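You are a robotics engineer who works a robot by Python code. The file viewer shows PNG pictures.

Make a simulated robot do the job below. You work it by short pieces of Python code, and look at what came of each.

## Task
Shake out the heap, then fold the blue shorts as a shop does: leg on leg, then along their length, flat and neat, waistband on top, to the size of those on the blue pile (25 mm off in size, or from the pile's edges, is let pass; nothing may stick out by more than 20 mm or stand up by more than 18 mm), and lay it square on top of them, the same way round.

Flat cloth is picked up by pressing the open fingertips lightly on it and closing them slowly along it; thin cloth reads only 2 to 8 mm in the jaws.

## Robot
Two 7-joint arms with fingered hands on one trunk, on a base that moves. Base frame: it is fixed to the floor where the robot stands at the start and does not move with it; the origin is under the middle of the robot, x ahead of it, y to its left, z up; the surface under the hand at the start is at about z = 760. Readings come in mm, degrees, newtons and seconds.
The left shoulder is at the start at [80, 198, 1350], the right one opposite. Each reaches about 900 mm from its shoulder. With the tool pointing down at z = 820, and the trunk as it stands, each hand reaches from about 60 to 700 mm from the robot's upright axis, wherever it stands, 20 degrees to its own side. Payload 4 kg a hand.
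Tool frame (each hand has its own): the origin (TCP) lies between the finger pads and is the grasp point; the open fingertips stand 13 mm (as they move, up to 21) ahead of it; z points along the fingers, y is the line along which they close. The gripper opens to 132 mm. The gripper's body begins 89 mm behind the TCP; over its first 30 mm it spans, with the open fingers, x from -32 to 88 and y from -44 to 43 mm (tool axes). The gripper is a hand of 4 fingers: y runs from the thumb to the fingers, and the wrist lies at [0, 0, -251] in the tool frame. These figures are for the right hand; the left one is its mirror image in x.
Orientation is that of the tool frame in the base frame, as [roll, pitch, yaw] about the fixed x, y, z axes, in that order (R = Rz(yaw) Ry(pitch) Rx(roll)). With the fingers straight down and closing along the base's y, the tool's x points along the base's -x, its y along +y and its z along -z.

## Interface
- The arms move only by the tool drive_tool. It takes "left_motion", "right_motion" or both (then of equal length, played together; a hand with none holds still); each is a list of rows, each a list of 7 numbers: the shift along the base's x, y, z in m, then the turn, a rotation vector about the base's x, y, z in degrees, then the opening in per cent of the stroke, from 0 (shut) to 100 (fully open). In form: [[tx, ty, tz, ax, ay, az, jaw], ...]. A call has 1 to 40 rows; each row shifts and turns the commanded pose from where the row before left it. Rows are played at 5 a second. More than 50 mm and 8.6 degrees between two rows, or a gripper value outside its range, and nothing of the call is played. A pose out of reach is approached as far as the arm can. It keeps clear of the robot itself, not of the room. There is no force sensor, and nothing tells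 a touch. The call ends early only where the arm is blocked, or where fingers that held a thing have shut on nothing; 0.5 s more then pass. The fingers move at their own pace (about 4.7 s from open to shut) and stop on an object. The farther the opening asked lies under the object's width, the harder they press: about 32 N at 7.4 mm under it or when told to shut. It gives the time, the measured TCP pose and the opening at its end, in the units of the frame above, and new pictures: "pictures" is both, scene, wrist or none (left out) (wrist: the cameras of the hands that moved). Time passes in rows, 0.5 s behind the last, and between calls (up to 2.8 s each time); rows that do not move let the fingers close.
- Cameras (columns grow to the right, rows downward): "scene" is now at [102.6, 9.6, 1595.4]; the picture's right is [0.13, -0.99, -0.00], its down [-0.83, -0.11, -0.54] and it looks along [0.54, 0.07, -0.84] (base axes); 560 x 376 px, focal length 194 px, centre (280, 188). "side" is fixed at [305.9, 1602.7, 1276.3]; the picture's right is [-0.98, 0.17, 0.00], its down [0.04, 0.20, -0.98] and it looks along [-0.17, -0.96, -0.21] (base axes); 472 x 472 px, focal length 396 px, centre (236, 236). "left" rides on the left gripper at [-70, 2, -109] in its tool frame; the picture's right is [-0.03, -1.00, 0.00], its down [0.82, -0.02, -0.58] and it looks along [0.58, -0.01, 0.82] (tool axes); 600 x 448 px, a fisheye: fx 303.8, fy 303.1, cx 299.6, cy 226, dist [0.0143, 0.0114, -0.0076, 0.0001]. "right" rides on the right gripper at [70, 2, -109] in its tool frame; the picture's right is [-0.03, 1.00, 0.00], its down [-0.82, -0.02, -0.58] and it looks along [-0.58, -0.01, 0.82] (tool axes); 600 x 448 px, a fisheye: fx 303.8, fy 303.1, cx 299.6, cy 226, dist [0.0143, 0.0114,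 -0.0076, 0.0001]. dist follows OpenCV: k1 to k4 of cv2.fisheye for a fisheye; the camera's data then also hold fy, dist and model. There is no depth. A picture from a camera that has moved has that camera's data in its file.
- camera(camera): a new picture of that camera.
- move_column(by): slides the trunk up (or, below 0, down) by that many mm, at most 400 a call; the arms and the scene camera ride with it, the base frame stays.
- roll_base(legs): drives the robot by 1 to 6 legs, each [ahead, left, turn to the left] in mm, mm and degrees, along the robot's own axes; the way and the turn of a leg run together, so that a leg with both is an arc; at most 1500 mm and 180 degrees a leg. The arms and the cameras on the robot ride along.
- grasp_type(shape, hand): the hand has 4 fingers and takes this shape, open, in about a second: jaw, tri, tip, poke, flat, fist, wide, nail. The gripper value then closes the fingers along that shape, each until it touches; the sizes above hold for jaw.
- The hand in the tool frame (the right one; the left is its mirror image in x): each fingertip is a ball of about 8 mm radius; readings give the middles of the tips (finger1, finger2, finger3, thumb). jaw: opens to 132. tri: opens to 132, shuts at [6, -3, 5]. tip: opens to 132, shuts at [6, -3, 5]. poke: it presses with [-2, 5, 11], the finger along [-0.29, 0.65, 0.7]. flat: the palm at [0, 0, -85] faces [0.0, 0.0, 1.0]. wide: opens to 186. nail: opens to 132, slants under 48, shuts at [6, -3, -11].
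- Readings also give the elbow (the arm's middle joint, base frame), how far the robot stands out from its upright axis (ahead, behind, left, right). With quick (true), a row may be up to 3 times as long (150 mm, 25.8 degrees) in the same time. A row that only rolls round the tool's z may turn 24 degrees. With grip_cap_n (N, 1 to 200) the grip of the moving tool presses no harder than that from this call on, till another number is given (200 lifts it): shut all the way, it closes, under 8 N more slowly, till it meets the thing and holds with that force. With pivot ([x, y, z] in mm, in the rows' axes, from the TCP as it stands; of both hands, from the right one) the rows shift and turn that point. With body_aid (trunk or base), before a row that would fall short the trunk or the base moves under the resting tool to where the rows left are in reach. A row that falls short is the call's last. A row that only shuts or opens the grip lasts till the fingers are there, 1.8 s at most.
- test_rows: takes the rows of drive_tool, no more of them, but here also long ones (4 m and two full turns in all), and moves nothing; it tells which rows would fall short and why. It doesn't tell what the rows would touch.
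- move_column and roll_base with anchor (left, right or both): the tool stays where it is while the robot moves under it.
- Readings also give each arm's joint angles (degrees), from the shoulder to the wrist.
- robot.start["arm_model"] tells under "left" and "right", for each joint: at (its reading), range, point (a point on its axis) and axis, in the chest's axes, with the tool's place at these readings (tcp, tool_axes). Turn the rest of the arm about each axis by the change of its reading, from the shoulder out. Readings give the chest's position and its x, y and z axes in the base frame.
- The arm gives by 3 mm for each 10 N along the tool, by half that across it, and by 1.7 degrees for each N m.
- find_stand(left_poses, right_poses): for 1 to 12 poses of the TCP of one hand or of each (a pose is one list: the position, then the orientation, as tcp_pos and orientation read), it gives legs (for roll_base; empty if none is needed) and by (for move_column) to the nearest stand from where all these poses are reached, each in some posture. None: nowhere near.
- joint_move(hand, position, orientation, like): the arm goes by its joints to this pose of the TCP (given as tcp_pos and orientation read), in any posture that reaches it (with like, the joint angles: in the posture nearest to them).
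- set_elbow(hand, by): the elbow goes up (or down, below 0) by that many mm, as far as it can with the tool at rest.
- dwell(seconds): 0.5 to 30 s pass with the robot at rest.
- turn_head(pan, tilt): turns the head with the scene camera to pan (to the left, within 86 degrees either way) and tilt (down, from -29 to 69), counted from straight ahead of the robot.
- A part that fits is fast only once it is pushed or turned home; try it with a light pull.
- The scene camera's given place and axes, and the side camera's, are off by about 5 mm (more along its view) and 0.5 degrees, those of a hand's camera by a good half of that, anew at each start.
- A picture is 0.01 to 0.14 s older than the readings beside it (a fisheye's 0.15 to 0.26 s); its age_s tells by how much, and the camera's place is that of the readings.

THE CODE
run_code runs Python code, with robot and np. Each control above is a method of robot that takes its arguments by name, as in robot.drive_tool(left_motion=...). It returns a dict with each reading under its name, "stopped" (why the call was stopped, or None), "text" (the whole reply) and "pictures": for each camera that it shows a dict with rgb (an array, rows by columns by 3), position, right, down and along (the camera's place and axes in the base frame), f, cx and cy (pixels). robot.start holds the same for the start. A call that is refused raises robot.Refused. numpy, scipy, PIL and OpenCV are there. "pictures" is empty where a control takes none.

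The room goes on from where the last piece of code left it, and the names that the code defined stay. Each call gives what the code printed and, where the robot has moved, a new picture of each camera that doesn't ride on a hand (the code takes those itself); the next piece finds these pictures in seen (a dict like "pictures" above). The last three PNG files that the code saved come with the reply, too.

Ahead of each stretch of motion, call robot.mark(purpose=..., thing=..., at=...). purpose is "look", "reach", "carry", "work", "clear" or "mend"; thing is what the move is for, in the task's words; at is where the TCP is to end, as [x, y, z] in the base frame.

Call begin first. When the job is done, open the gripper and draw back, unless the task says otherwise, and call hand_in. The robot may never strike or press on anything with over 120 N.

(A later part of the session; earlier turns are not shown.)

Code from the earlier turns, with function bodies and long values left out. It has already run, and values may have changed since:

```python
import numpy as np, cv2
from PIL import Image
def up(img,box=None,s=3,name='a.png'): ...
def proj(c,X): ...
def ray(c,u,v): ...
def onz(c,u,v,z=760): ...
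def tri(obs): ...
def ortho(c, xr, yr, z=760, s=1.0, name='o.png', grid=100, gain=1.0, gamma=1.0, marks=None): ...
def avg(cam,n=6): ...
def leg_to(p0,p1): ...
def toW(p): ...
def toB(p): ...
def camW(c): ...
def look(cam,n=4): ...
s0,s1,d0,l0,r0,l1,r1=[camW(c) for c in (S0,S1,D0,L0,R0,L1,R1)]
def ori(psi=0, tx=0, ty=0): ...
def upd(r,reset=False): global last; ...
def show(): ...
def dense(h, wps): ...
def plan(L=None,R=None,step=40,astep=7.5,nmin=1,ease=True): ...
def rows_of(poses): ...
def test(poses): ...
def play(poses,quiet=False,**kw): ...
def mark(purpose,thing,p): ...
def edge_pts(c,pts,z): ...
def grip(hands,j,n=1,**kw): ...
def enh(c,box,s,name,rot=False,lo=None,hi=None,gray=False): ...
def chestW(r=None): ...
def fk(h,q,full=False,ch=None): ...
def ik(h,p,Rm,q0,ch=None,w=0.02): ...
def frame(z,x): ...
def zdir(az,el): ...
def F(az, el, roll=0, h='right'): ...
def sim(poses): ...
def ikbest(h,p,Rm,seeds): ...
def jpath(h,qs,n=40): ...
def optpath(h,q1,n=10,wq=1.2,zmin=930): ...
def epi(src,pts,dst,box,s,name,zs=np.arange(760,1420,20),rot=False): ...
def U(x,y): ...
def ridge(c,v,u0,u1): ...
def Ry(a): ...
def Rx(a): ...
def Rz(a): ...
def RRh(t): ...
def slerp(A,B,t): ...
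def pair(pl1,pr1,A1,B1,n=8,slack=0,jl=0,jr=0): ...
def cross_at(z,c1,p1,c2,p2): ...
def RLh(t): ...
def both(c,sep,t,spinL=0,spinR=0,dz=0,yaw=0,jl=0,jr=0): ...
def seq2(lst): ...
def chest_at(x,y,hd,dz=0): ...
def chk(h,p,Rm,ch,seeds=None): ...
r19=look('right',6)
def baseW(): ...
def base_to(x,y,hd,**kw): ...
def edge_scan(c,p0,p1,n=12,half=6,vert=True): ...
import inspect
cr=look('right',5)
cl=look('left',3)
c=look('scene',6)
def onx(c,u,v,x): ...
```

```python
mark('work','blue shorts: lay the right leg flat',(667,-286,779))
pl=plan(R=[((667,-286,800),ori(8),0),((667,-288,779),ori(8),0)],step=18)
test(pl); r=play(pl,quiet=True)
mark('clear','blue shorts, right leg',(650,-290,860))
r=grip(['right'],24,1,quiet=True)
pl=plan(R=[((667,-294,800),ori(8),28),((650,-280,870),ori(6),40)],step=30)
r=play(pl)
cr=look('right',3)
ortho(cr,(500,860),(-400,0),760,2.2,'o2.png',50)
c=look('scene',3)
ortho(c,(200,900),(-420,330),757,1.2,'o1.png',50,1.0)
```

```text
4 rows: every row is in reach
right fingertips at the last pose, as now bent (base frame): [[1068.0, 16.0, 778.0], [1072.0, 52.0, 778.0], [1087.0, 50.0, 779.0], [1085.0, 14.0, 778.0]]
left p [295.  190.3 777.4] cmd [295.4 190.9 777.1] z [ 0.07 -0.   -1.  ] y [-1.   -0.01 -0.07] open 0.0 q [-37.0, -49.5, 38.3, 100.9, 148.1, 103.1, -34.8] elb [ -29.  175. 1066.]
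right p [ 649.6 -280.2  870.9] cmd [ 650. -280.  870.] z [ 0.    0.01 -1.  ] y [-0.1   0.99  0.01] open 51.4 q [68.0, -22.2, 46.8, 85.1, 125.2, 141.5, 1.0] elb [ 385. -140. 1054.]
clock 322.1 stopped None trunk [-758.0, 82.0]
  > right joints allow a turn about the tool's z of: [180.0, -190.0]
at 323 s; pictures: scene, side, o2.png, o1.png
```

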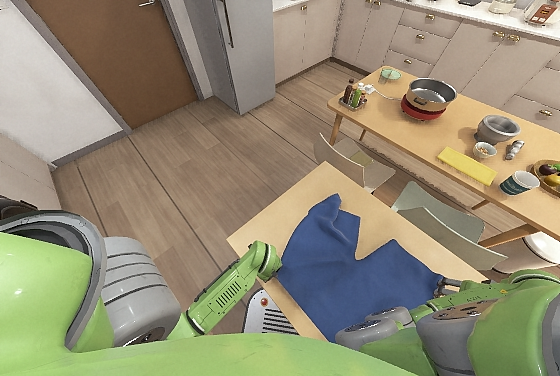

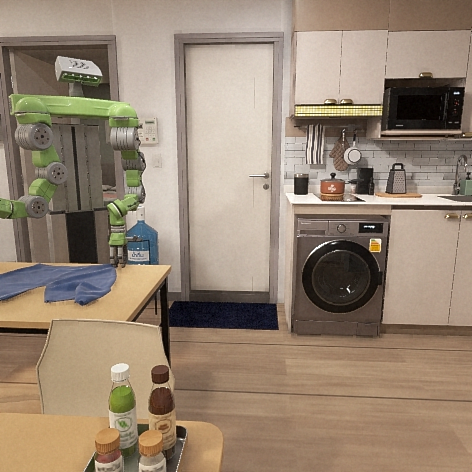

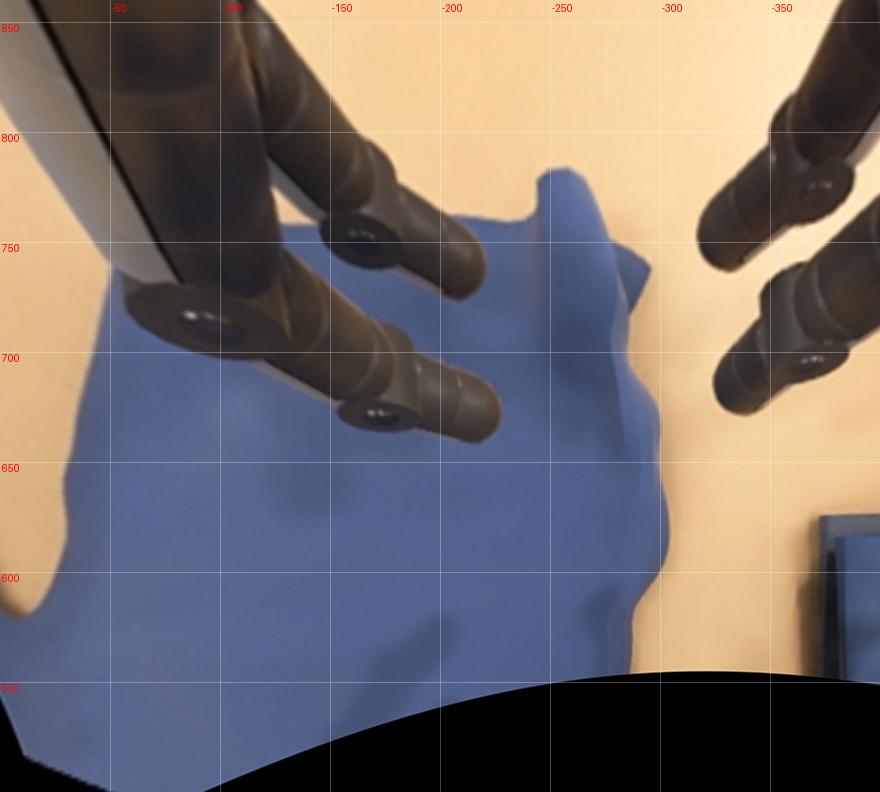

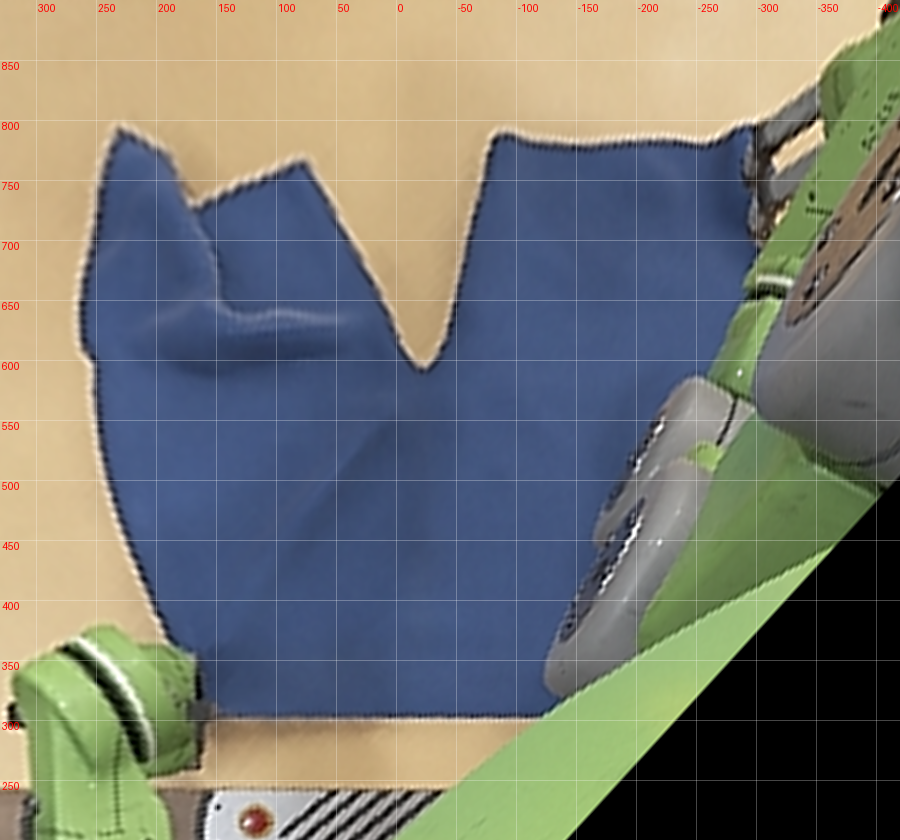

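```python
cr=look('right',6)
Image.fromarray(cr['rgb'].astype(np.uint8)).resize((1200,896),Image.BICUBIC).rotate(180).save('r.png')
enh(cr,(260,100,400,280),6,'r2.png',rot=True)
show()
```

```text
left p [295.  190.3 777.4] cmd [295.4 190.9 777.1] z [ 0.07 -0.   -1.  ] y [-1.   -0.01 -0.07] open 0.0 q [-37.0, -49.5, 38.3, 100.9, 148.1, 103.1, -34.8] elb [ -29.  175. 1066.]
right p [ 649.6 -280.2  870.9] cmd [ 650. -280.  870.] z [ 0.    0.01 -1.  ] y [-0.1   0.99  0.01] open 51.4 q [68.0, -22.2, 46.8, 85.1, 125.2, 141.5, 1.0] elb [ 385. -140. 1054.]
clock 322.1 stopped None trunk [-758.0, 82.0]
  > right joints allow a turn about the tool's z of: [180.0, -190.0]
at 326 s; pictures: r.png, r2.png
```

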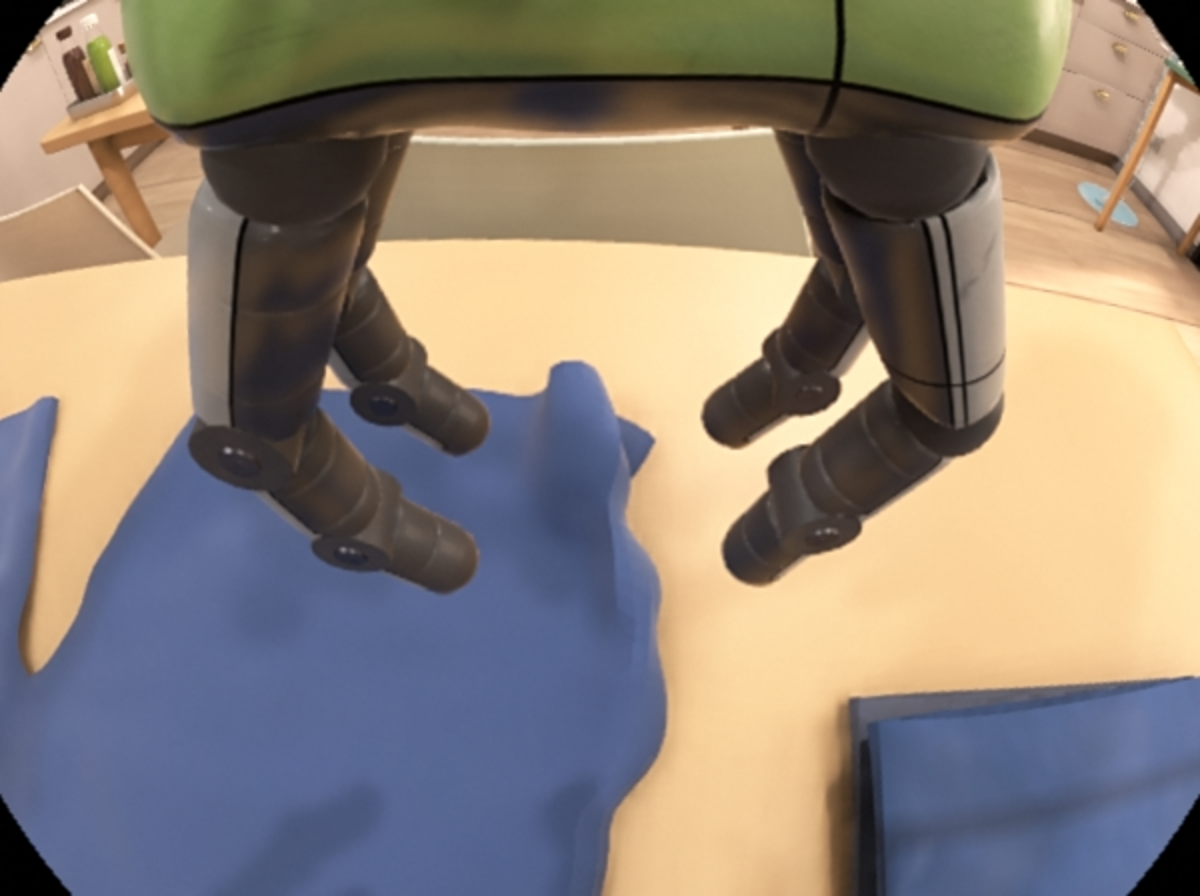

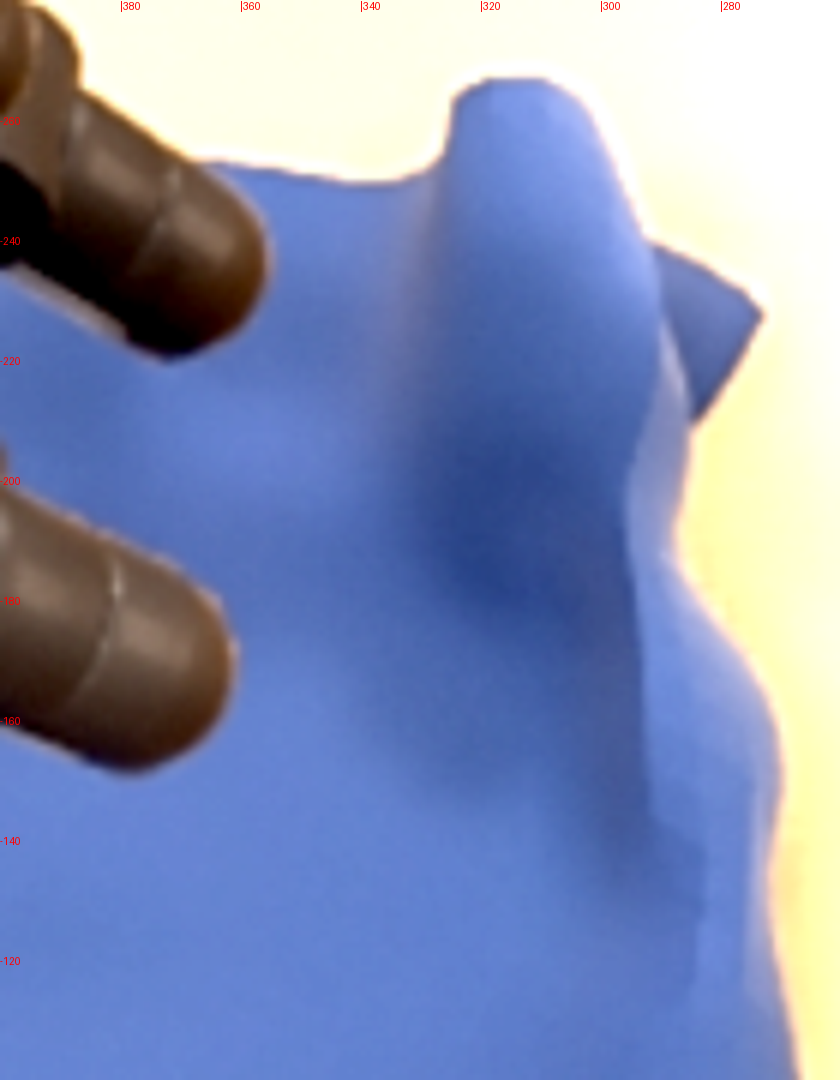

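```python
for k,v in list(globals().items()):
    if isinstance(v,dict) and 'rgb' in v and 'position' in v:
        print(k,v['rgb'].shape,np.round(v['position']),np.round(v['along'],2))
import os,glob
print(sorted(glob.glob('*.png'),key=os.path.getmtime))
```

```text
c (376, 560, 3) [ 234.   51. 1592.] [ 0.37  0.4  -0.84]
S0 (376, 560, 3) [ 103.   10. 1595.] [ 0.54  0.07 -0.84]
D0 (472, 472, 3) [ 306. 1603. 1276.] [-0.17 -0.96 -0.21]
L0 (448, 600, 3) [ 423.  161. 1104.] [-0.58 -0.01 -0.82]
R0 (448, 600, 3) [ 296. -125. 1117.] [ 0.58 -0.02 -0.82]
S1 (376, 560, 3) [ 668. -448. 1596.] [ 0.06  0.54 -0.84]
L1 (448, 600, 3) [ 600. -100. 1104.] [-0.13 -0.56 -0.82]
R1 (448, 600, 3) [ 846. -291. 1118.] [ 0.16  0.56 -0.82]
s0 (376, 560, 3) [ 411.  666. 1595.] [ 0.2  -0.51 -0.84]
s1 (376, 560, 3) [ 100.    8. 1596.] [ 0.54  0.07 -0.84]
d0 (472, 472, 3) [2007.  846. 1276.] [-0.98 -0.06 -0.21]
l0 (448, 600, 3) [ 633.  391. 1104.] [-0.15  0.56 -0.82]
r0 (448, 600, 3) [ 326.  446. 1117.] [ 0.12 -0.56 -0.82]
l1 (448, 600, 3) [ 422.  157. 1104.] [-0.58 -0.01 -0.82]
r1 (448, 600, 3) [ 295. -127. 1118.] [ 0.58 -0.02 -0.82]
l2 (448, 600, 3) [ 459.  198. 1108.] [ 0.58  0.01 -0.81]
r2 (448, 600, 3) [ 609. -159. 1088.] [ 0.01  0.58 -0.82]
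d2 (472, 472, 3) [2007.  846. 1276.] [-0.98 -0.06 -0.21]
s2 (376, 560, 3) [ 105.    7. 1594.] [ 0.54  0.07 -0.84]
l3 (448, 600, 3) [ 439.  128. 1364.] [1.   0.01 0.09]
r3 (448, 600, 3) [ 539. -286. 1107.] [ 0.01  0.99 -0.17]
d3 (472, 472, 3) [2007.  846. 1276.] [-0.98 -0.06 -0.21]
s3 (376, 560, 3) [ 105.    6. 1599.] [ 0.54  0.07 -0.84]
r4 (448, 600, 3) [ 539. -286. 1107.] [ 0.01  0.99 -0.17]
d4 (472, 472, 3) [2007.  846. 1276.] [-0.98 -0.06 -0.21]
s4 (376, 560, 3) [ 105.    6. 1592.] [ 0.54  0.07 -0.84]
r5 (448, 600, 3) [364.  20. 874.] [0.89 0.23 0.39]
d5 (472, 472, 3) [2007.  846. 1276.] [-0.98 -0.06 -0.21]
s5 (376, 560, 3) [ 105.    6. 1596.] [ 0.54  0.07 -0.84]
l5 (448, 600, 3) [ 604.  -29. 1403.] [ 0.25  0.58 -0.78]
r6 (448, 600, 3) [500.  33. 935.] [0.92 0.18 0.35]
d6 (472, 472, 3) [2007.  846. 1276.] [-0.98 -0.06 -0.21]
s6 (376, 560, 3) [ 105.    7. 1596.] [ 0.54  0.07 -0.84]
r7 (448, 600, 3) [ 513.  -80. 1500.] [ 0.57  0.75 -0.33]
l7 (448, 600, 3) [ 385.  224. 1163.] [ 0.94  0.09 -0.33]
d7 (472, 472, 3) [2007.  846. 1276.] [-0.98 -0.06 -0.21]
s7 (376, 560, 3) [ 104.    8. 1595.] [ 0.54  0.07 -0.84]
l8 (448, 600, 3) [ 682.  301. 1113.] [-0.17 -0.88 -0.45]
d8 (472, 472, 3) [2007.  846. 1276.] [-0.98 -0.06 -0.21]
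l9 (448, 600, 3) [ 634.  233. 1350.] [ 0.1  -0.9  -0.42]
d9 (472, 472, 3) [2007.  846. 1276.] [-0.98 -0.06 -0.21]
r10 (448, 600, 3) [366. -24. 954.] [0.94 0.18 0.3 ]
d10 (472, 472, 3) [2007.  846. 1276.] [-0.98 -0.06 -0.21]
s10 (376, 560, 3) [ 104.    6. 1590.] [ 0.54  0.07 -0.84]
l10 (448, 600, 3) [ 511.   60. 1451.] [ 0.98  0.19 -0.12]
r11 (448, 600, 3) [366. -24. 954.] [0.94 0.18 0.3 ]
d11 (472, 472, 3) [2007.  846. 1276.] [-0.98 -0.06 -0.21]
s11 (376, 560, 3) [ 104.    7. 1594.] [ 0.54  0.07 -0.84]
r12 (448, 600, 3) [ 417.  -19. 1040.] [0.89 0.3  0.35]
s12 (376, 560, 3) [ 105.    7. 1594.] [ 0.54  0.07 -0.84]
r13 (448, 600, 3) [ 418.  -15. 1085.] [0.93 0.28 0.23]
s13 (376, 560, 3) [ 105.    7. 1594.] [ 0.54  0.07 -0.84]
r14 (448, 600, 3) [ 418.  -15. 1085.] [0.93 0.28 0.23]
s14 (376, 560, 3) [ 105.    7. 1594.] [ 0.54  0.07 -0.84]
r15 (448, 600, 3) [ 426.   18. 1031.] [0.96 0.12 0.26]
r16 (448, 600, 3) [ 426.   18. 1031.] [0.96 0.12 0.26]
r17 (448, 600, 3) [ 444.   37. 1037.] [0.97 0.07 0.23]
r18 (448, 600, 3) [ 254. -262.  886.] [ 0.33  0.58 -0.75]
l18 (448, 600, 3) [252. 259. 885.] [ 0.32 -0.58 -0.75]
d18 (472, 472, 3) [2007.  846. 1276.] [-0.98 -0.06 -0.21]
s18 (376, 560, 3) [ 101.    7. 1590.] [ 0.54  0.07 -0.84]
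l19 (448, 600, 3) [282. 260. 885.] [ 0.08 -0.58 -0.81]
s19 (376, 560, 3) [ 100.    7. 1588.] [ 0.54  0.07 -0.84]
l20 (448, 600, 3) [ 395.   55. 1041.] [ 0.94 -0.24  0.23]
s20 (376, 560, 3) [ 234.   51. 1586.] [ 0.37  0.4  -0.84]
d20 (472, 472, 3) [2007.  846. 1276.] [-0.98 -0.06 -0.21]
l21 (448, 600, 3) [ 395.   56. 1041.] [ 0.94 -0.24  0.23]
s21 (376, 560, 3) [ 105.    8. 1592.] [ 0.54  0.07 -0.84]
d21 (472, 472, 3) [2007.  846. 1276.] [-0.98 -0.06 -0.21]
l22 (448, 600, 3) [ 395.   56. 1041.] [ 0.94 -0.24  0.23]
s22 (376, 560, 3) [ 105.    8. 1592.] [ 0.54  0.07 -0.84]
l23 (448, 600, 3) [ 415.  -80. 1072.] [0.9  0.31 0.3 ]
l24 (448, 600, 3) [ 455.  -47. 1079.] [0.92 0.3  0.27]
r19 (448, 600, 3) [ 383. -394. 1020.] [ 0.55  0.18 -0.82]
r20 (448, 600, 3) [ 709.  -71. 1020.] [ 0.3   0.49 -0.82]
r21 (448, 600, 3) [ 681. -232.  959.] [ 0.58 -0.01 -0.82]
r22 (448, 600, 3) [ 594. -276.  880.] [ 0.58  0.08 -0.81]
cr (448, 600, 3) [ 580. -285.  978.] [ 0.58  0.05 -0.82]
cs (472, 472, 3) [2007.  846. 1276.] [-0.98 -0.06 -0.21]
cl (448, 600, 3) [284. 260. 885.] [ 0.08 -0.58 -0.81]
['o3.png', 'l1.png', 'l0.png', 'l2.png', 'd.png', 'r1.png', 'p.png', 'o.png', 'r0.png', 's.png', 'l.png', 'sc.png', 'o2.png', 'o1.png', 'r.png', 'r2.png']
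at 326 s; pictures: none, as the robot has not moved
```

```python
Image.fromarray(r19['rgb'].astype(np.uint8)).resize((1200,896),Image.BICUBIC).rotate(180).save('r.png')
ortho(r19,(280,680),(-760,-330),785,2.4,'o2.png',50,gamma=.8)
ortho(s1,(280,680),(-760,-330),785,2.4,'o1.png',50,gamma=.8)
```

```text
at 326 s; pictures: r.png, o2.png, o1.png
```

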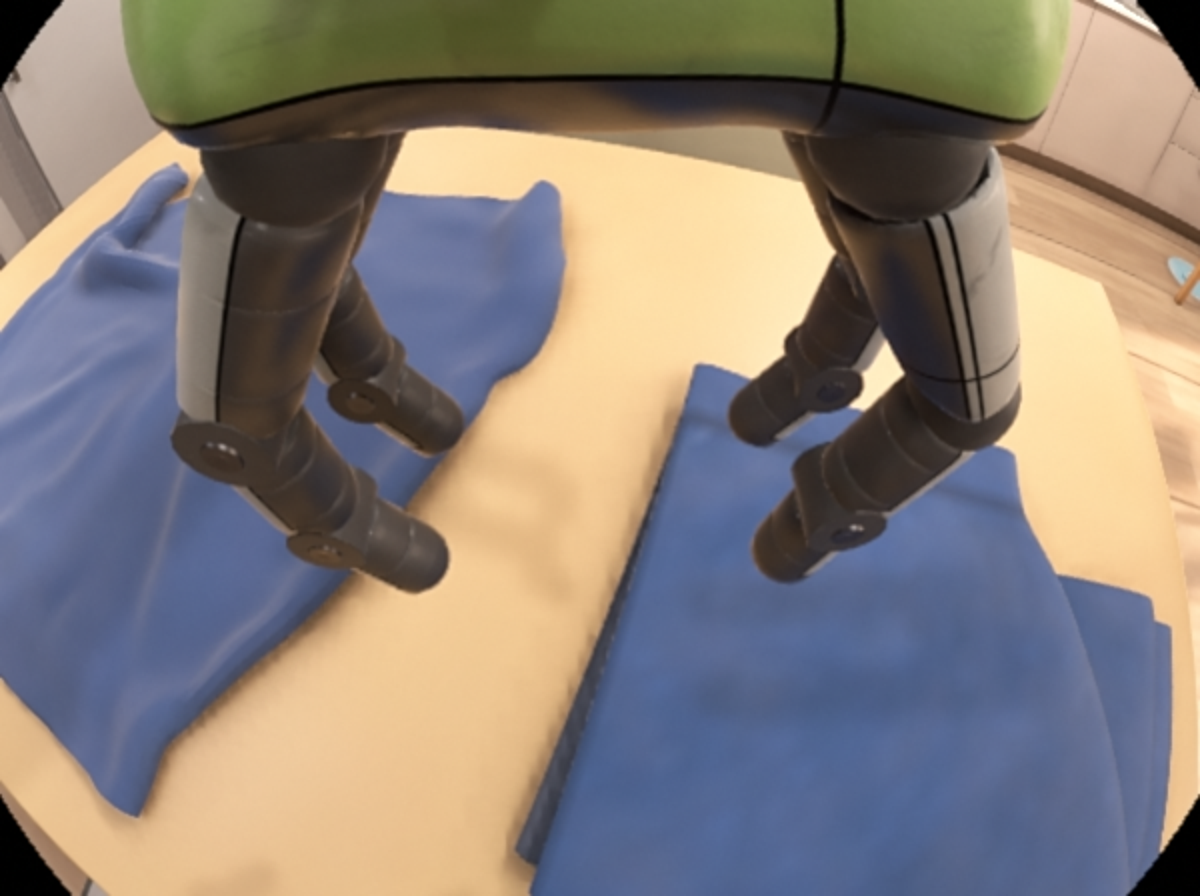

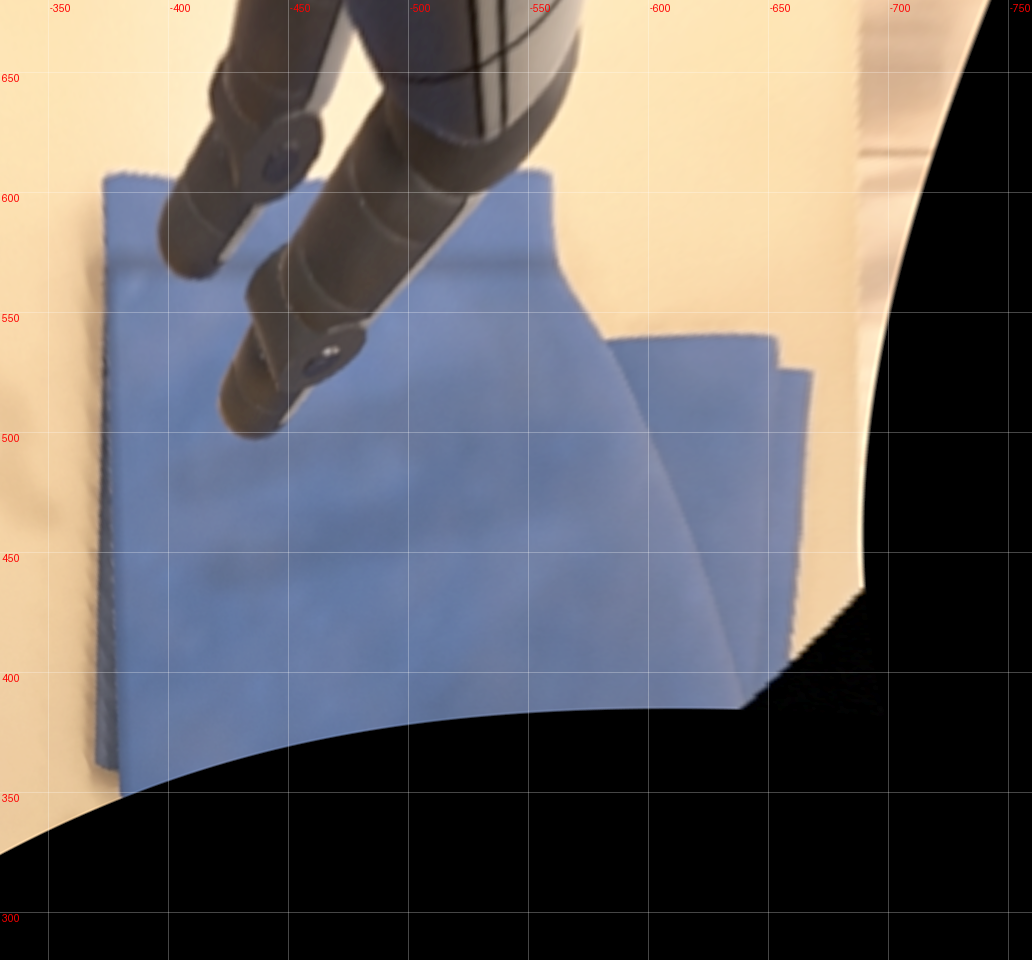

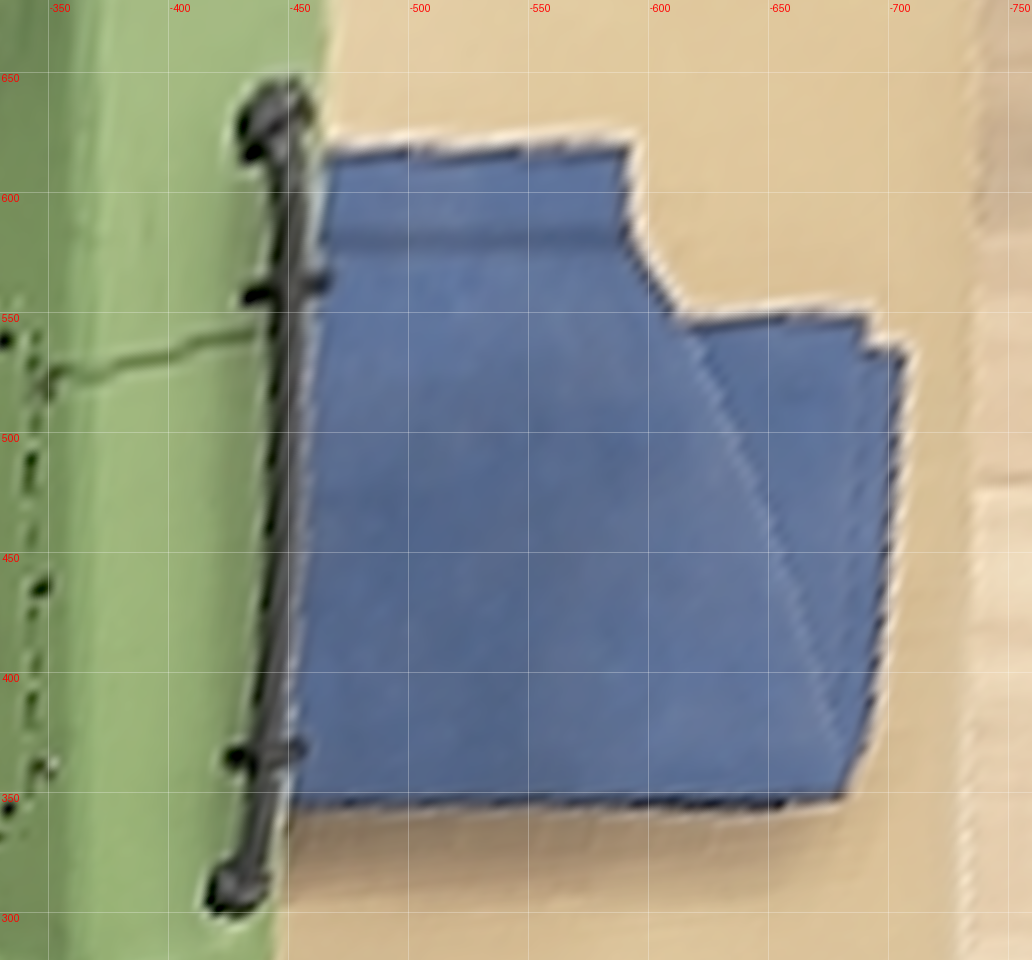

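```python
cs=look('side',8); c=look('scene',8)
enh(cs,(0,250,140,320),8,'s.png')
enh(c,(290,180,380,270),10,'sc.png')
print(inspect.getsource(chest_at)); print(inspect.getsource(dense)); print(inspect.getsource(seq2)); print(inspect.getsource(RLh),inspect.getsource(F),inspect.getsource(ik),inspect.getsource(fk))
print([ (j['range']) for j in robot.start['arm_model']['right']['joints']] if 'joints' in robot.start['arm_model']['right'] else robot.start['arm_model']['right'])
```

```text
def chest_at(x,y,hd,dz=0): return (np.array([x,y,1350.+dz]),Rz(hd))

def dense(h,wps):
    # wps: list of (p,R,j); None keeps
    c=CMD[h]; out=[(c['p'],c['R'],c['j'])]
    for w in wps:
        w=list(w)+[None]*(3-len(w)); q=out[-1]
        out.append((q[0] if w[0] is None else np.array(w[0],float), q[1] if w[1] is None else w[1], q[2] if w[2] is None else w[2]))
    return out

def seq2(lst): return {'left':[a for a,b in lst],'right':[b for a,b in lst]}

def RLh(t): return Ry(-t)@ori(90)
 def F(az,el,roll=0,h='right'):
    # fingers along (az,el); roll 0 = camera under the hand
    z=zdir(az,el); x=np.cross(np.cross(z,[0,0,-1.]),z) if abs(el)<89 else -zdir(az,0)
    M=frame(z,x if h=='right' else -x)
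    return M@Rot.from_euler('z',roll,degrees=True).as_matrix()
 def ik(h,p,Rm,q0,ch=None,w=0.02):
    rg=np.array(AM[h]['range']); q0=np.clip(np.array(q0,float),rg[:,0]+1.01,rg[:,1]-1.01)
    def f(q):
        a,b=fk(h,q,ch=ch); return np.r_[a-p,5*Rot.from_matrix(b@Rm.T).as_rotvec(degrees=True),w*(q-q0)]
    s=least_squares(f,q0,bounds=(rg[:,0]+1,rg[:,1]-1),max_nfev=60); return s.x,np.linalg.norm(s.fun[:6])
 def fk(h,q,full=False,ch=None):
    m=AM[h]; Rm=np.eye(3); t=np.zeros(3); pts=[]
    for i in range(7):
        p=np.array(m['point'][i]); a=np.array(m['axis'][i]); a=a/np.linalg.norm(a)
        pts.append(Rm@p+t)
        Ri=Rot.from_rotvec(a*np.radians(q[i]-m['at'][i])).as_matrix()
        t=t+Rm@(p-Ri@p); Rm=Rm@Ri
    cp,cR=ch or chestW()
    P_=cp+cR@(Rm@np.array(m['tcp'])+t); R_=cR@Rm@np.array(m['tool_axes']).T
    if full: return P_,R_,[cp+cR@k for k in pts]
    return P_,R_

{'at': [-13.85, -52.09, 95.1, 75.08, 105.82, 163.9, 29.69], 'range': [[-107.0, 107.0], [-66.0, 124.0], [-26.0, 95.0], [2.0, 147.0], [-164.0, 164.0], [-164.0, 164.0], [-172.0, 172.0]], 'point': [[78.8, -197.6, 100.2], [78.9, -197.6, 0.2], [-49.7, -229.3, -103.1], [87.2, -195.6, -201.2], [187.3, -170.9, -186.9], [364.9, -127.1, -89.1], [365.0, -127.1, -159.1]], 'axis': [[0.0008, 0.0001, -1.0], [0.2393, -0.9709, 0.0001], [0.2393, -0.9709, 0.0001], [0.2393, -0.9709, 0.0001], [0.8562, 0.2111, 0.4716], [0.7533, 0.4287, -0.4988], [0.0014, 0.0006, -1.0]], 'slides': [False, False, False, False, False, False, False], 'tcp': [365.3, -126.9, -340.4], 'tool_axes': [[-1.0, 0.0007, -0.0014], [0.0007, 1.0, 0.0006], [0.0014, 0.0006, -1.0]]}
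at 329 s; pictures: s.png, sc.png
```

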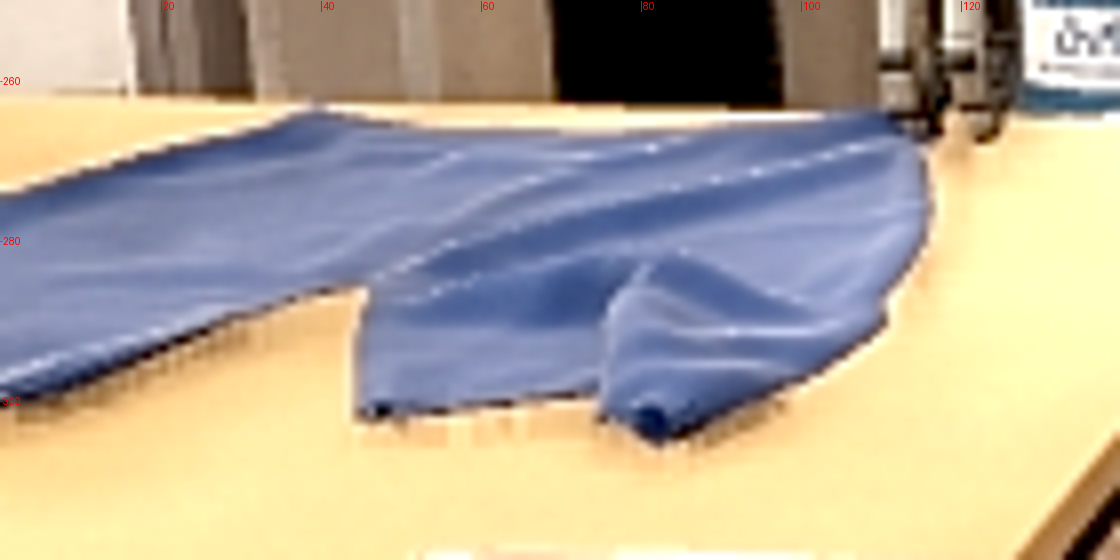

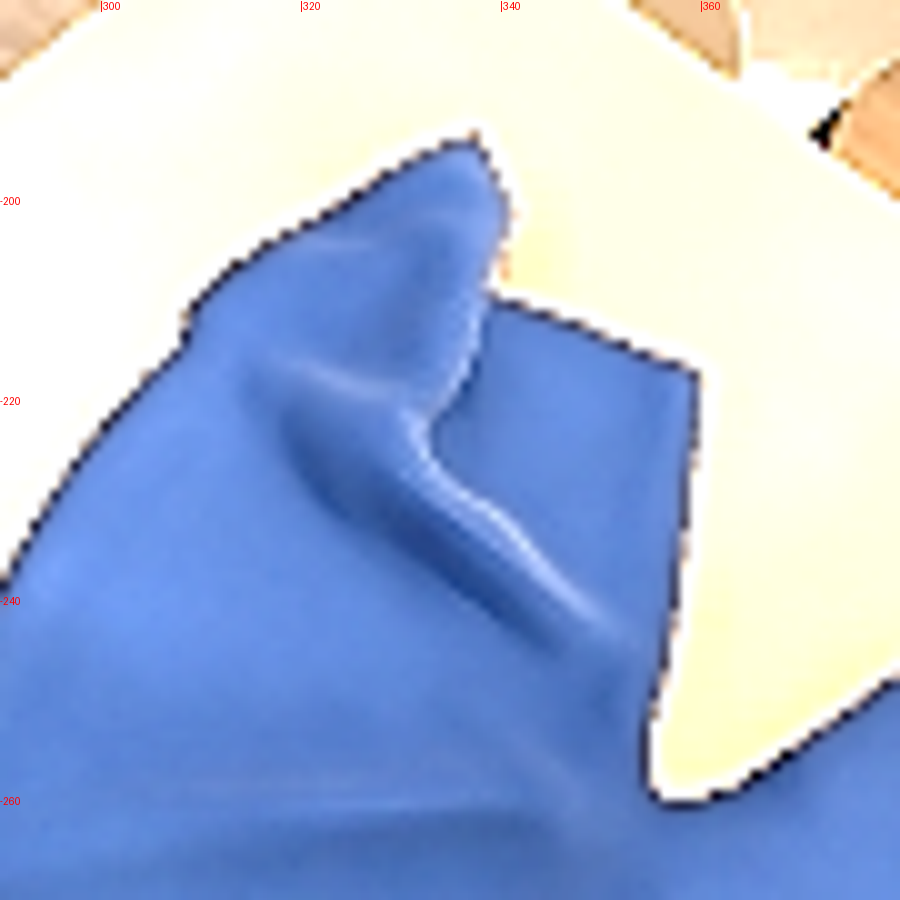

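```python
print(baseW(), chestW()[0])
q0=last['right_joint angles']
for dz in (0,-40,-80,-120):
    ch=chest_at(161.7,-20.5,40.2,dz)
    print('dz',dz)
    for R_ in (ori(-15),ori(-15,0,-10)):
        chk('right',(755,238,774),R_,ch,seeds=[q0,[20,10,40,40,140,120,0]])
    chk('right',(720,200,870),ori(-10),ch,seeds=[q0,[20,10,40,40,140,120,0]])
    chk('left',(295,190,777),RLh(4),ch,seeds=[last['left_joint angles']])
```

```text
[np.float64(161.55660125266095), np.float64(-20.521076767282434), 40.2] [ 162.17963939  -21.81019409 1346.5       ]
dz 0
right (755, 238, 774) [ -1.  41.   2.  35. 152.  93. 119.] err 0.1 elbow [ 537.   45. 1125.] wrist-shoulder 631
right (755, 238, 774) [ -5.  28.   9.  46. 146.  91. 124.] err 0.0 elbow [ 499.   27. 1091.] wrist-shoulder 606
right (720, 200, 870) [ -1.  17.  23.  64. 133. 131.  94.] err 0.0 elbow [ 489.    0. 1084.] wrist-shoulder 541
left (295, 190, 777) [-38. -49.  38. 100. 148. 103. -35.] err 0.0 elbow [ -27.  176. 1067.] wrist-shoulder 371
dz -40
right (755, 238, 774) [ -1.  35.   9.  43. 147. 106. 113.] err 0.0 elbow [ 528.   37. 1076.] wrist-shoulder 611
right (755, 238, 774) [ -5.  25.  14.  53. 141. 102. 118.] err 0.0 elbow [ 494.   23. 1049.] wrist-shoulder 585
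right (720, 200, 870) [ -1.  17.  25.  67. 125. 142.  85.] err 0.0 elbow [ 494.    4. 1051.] wrist-shoulder 525
left (295, 190, 777) [-38. -52.  43. 104. 144. 111. -39.] err 0.0 elbow [ -29.  175. 1036.] wrist-shoulder 337
dz -80
right (755, 238, 774) [ -1.  32.  14.  49. 141. 116. 108.] err 0.0 elbow [ 525.   35. 1036.] wrist-shoulder 594
right (755, 238, 774) [ -5.  23.  18.  58. 137. 111. 113.] err 0.0 elbow [ 493.   22. 1012.] wrist-shoulder 567
right (720, 200, 870) [ -1.  18.  29.  69. 113. 156.  74.] err 0.0 elbow [ 500.   10. 1022.] wrist-shoulder 512
left (295, 190, 777) [-37. -57.  50. 107. 140. 119. -43.] err 0.0 elbow [ -29.  175. 1007.] wrist-shoulder 304
dz -120
right (755, 238, 774) [ -1.  31.  17.  53. 135. 127. 102.] err 0.0 elbow [ 526.   35. 1000.] wrist-shoulder 579
right (755, 238, 774) [ -5.  22.  21.  62. 131. 121. 107.] err 0.0 elbow [495.  24. 977.] wrist-shoulder 550
right (720, 200, 870) [ -1.  14.  45.  59. 107. 163.  67.] err 0.0 elbow [ 503.   12. 1011.] wrist-shoulder 502
left (295, 190, 777) [-37. -62.  59. 108. 135. 127. -48.] err 0.0 elbow [-26. 176. 981.] wrist-shoulder 273
at 329 s; pictures: none, as the robot has not moved
```

```python
mark('reach','blue shorts, outer hem corner of the left leg',(755,238,775))
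pl=plan(R=[((690,-50,900),ori(-3),45),((742,225,860),ori(-14),45)],step=42)
t=test(pl); sim(pl)
```

```text
14 rows: every row is in reach
right fingertips at the last pose, as now bent (base frame): [[572.0, 226.0, 856.0], [588.0, 258.0, 855.0], [649.0, 226.0, 856.0], [632.0, 194.0, 856.0]]
right 3 [ 44. -24.  46.  91. 119. 149.  24.] 0.0 elbow [ 380. -124. 1052.]
right 7 [ 19.  -9.  38.  86. 117. 152.  53.] 0.0 elbow [ 428.  -93. 1050.]
right 11 [  3.  17.  18.  71. 130. 135.  89.] 0.0 elbow [ 489.  -16. 1070.]
right 13 [ -2.  29.  11.  60. 137. 124. 102.] 0.0 elbow [ 512.   22. 1094.]
at 329 s; pictures: scene, side
```

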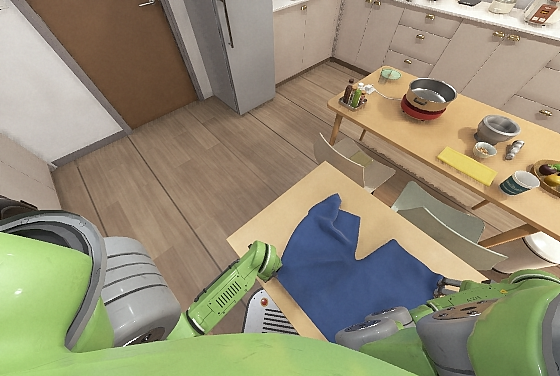

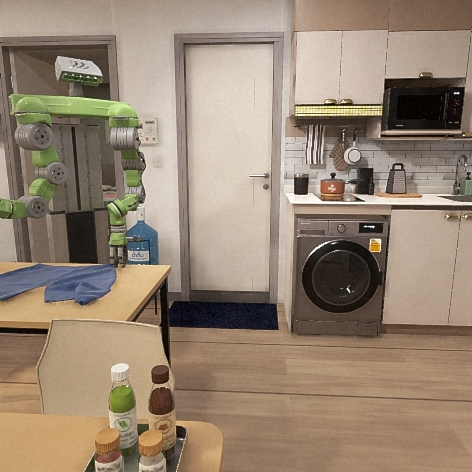

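```python
r=play(pl)
r23=cr=look('right',4)
Image.fromarray(cr['rgb'].astype(np.uint8)).resize((1200,896),Image.BICUBIC).rotate(180).save('r.png')
ortho(cr,(620,860),(50,380),762,3,'o2.png',50)
s23=c=look('scene',3)
ortho(c,(200,900),(-420,330),757,1.2,'o1.png',50,1.0)
```

```text
left p [295.2 191.  777.2] cmd [295.4 190.9 777.1] z [ 0.07 -0.   -1.  ] y [-1.   -0.01 -0.07] open 0.0 q [-37.1, -49.6, 38.3, 101.0, 148.1, 103.0, -34.7] elb [ -29.  175. 1066.]
right p [741.7 224.3 860.5] cmd [742. 225. 860.] z [ 0.  0. -1.] y [0.24 0.97 0.  ] open 58.4 q [-1.5, 29.2, 8.9, 63.0, 135.7, 125.5, 101.4] elb [ 509.   20. 1090.]
clock 335.2 stopped None trunk [-758.0, 82.0]
  > right joints allow a turn about the tool's z of: [70.0, -280.0]
at 337 s; pictures: scene, side, r.png, o2.png, o1.png
```

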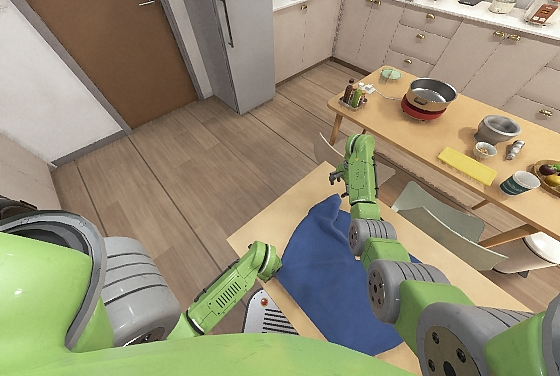

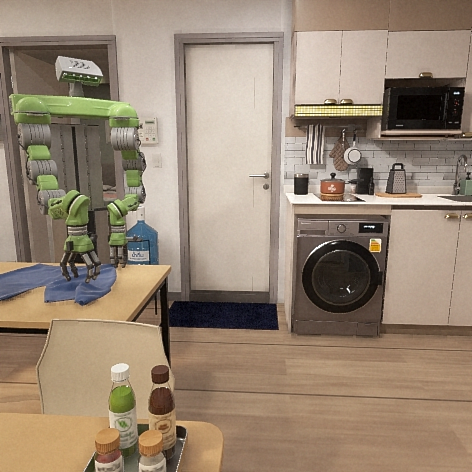

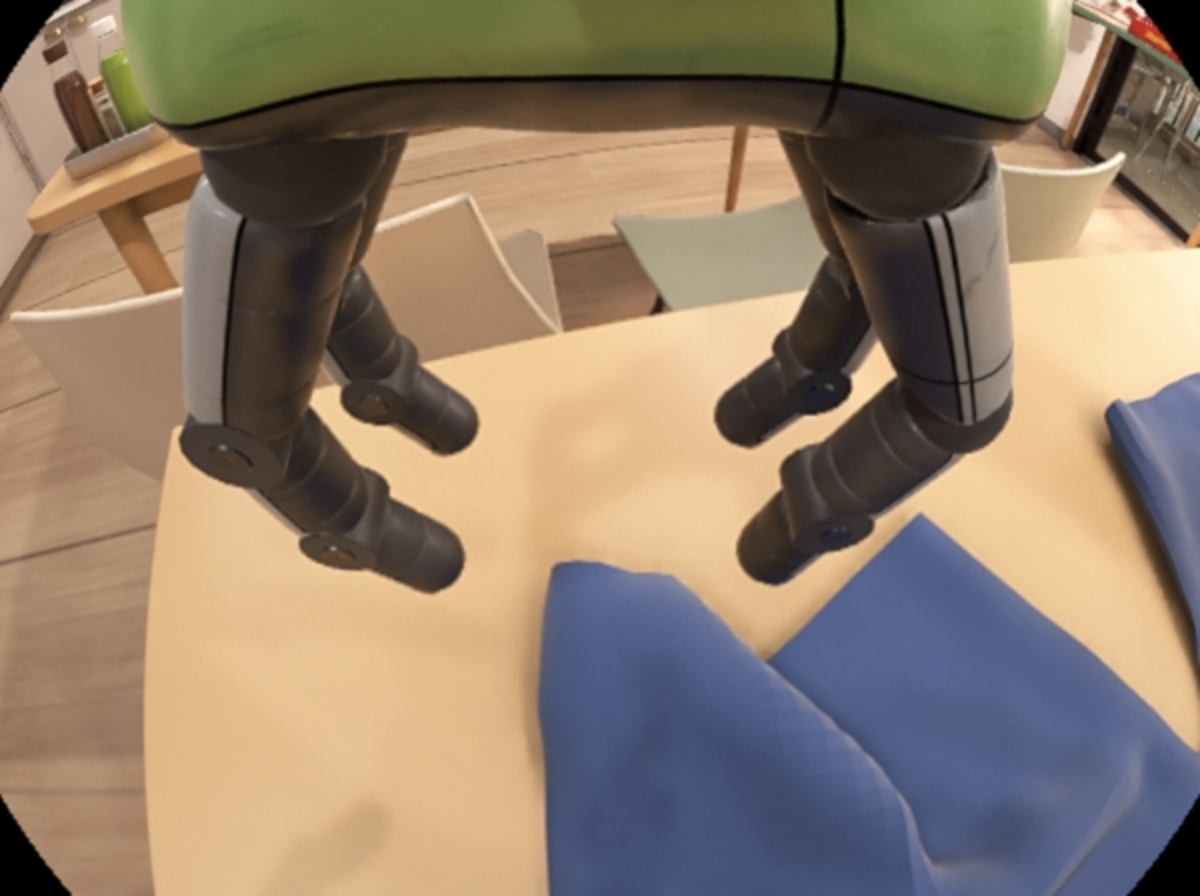

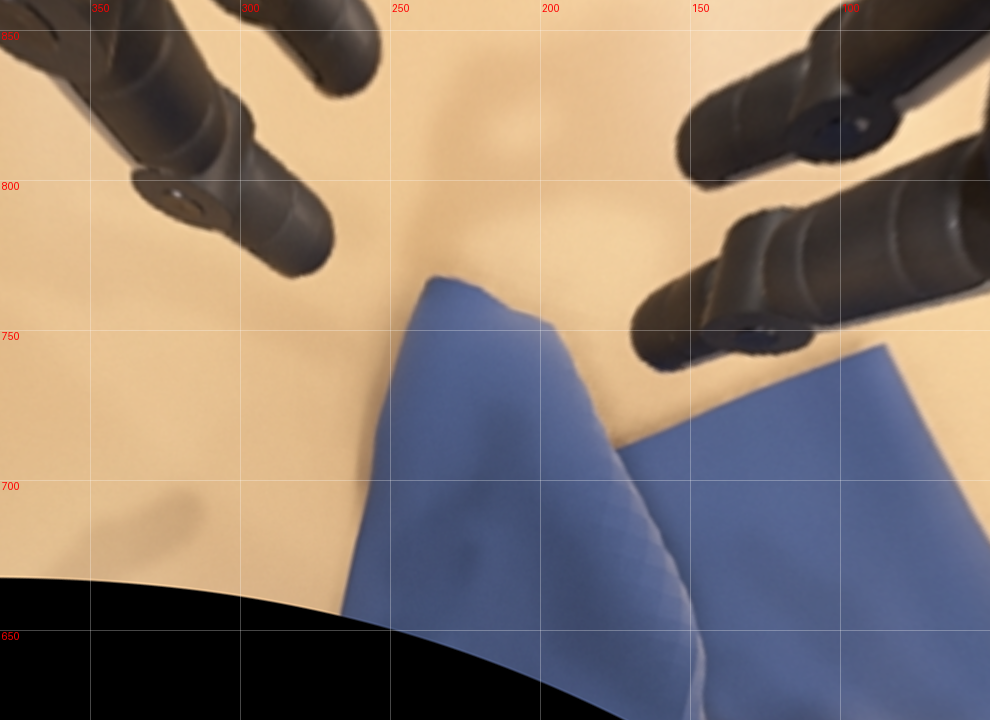

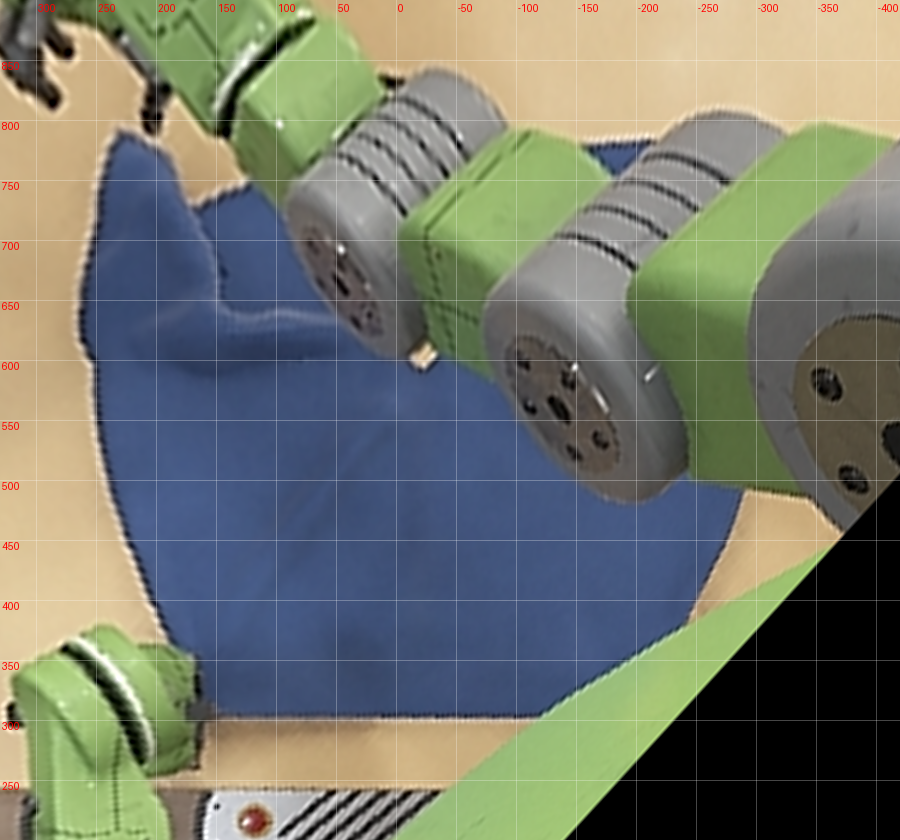

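```python
mark('reach','blue shorts, outer hem corner of the left leg',(737,245,772))
pl=plan(R=[((737,245,815),ori(-17),30),((737,245,790),ori(-17),29)],step=16)
pl['right']+= [(np.array([737,245,z],float),ori(-17),29) for z in (781,775,772)]
test(pl); r=play(pl)
cr=look('right',3)
Image.fromarray(cr['rgb'].astype(np.uint8)).resize((1200,896),Image.BICUBIC).rotate(180).save('r.png')
print([l for l in last['text'].split('\n') if 'tip' in l])
```

```text
9 rows: every row is in reach
right fingertips at the last pose, as now bent (base frame): [[549.0, 229.0, 768.0], [567.0, 260.0, 767.0], [631.0, 223.0, 768.0], [612.0, 192.0, 768.0]]
left p [294.7 190.9 777.3] cmd [295.4 190.9 777.1] z [ 0.07 -0.   -1.  ] y [-1.   -0.01 -0.07] open 0.0 q [-37.0, -49.5, 38.3, 100.9, 148.1, 103.0, -34.7] elb [ -29.  175. 1066.]
right p [737.3 244.5 775.7] cmd [737. 245. 772.] z [ 0. -0. -1.] y [ 0.29  0.96 -0.  ] open 38.5 q [-3.5, 39.3, -3.4, 46.8, 149.2, 99.3, 120.0] elb [ 519.   40. 1102.]
clock 338.8 stopped None trunk [-758.0, 82.0]
  > right joints allow a turn about the tool's z of: [50.0, -290.0]
['left_fingertips: [[-18.2, 6.9, 6.7], [18.3, 6.4, 5.6], [18.7, -5.0, 4.8], [-17.1, -1.3, 4.7]]', 'right_fingertips: [[18.1, 26.4, 5.4], [-17.9, 26.8, 4.6], [-17.7, -26.6, 5.0], [19.1, -27.1, 4.8]]']
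at 339 s; pictures: scene, side, r.png
```

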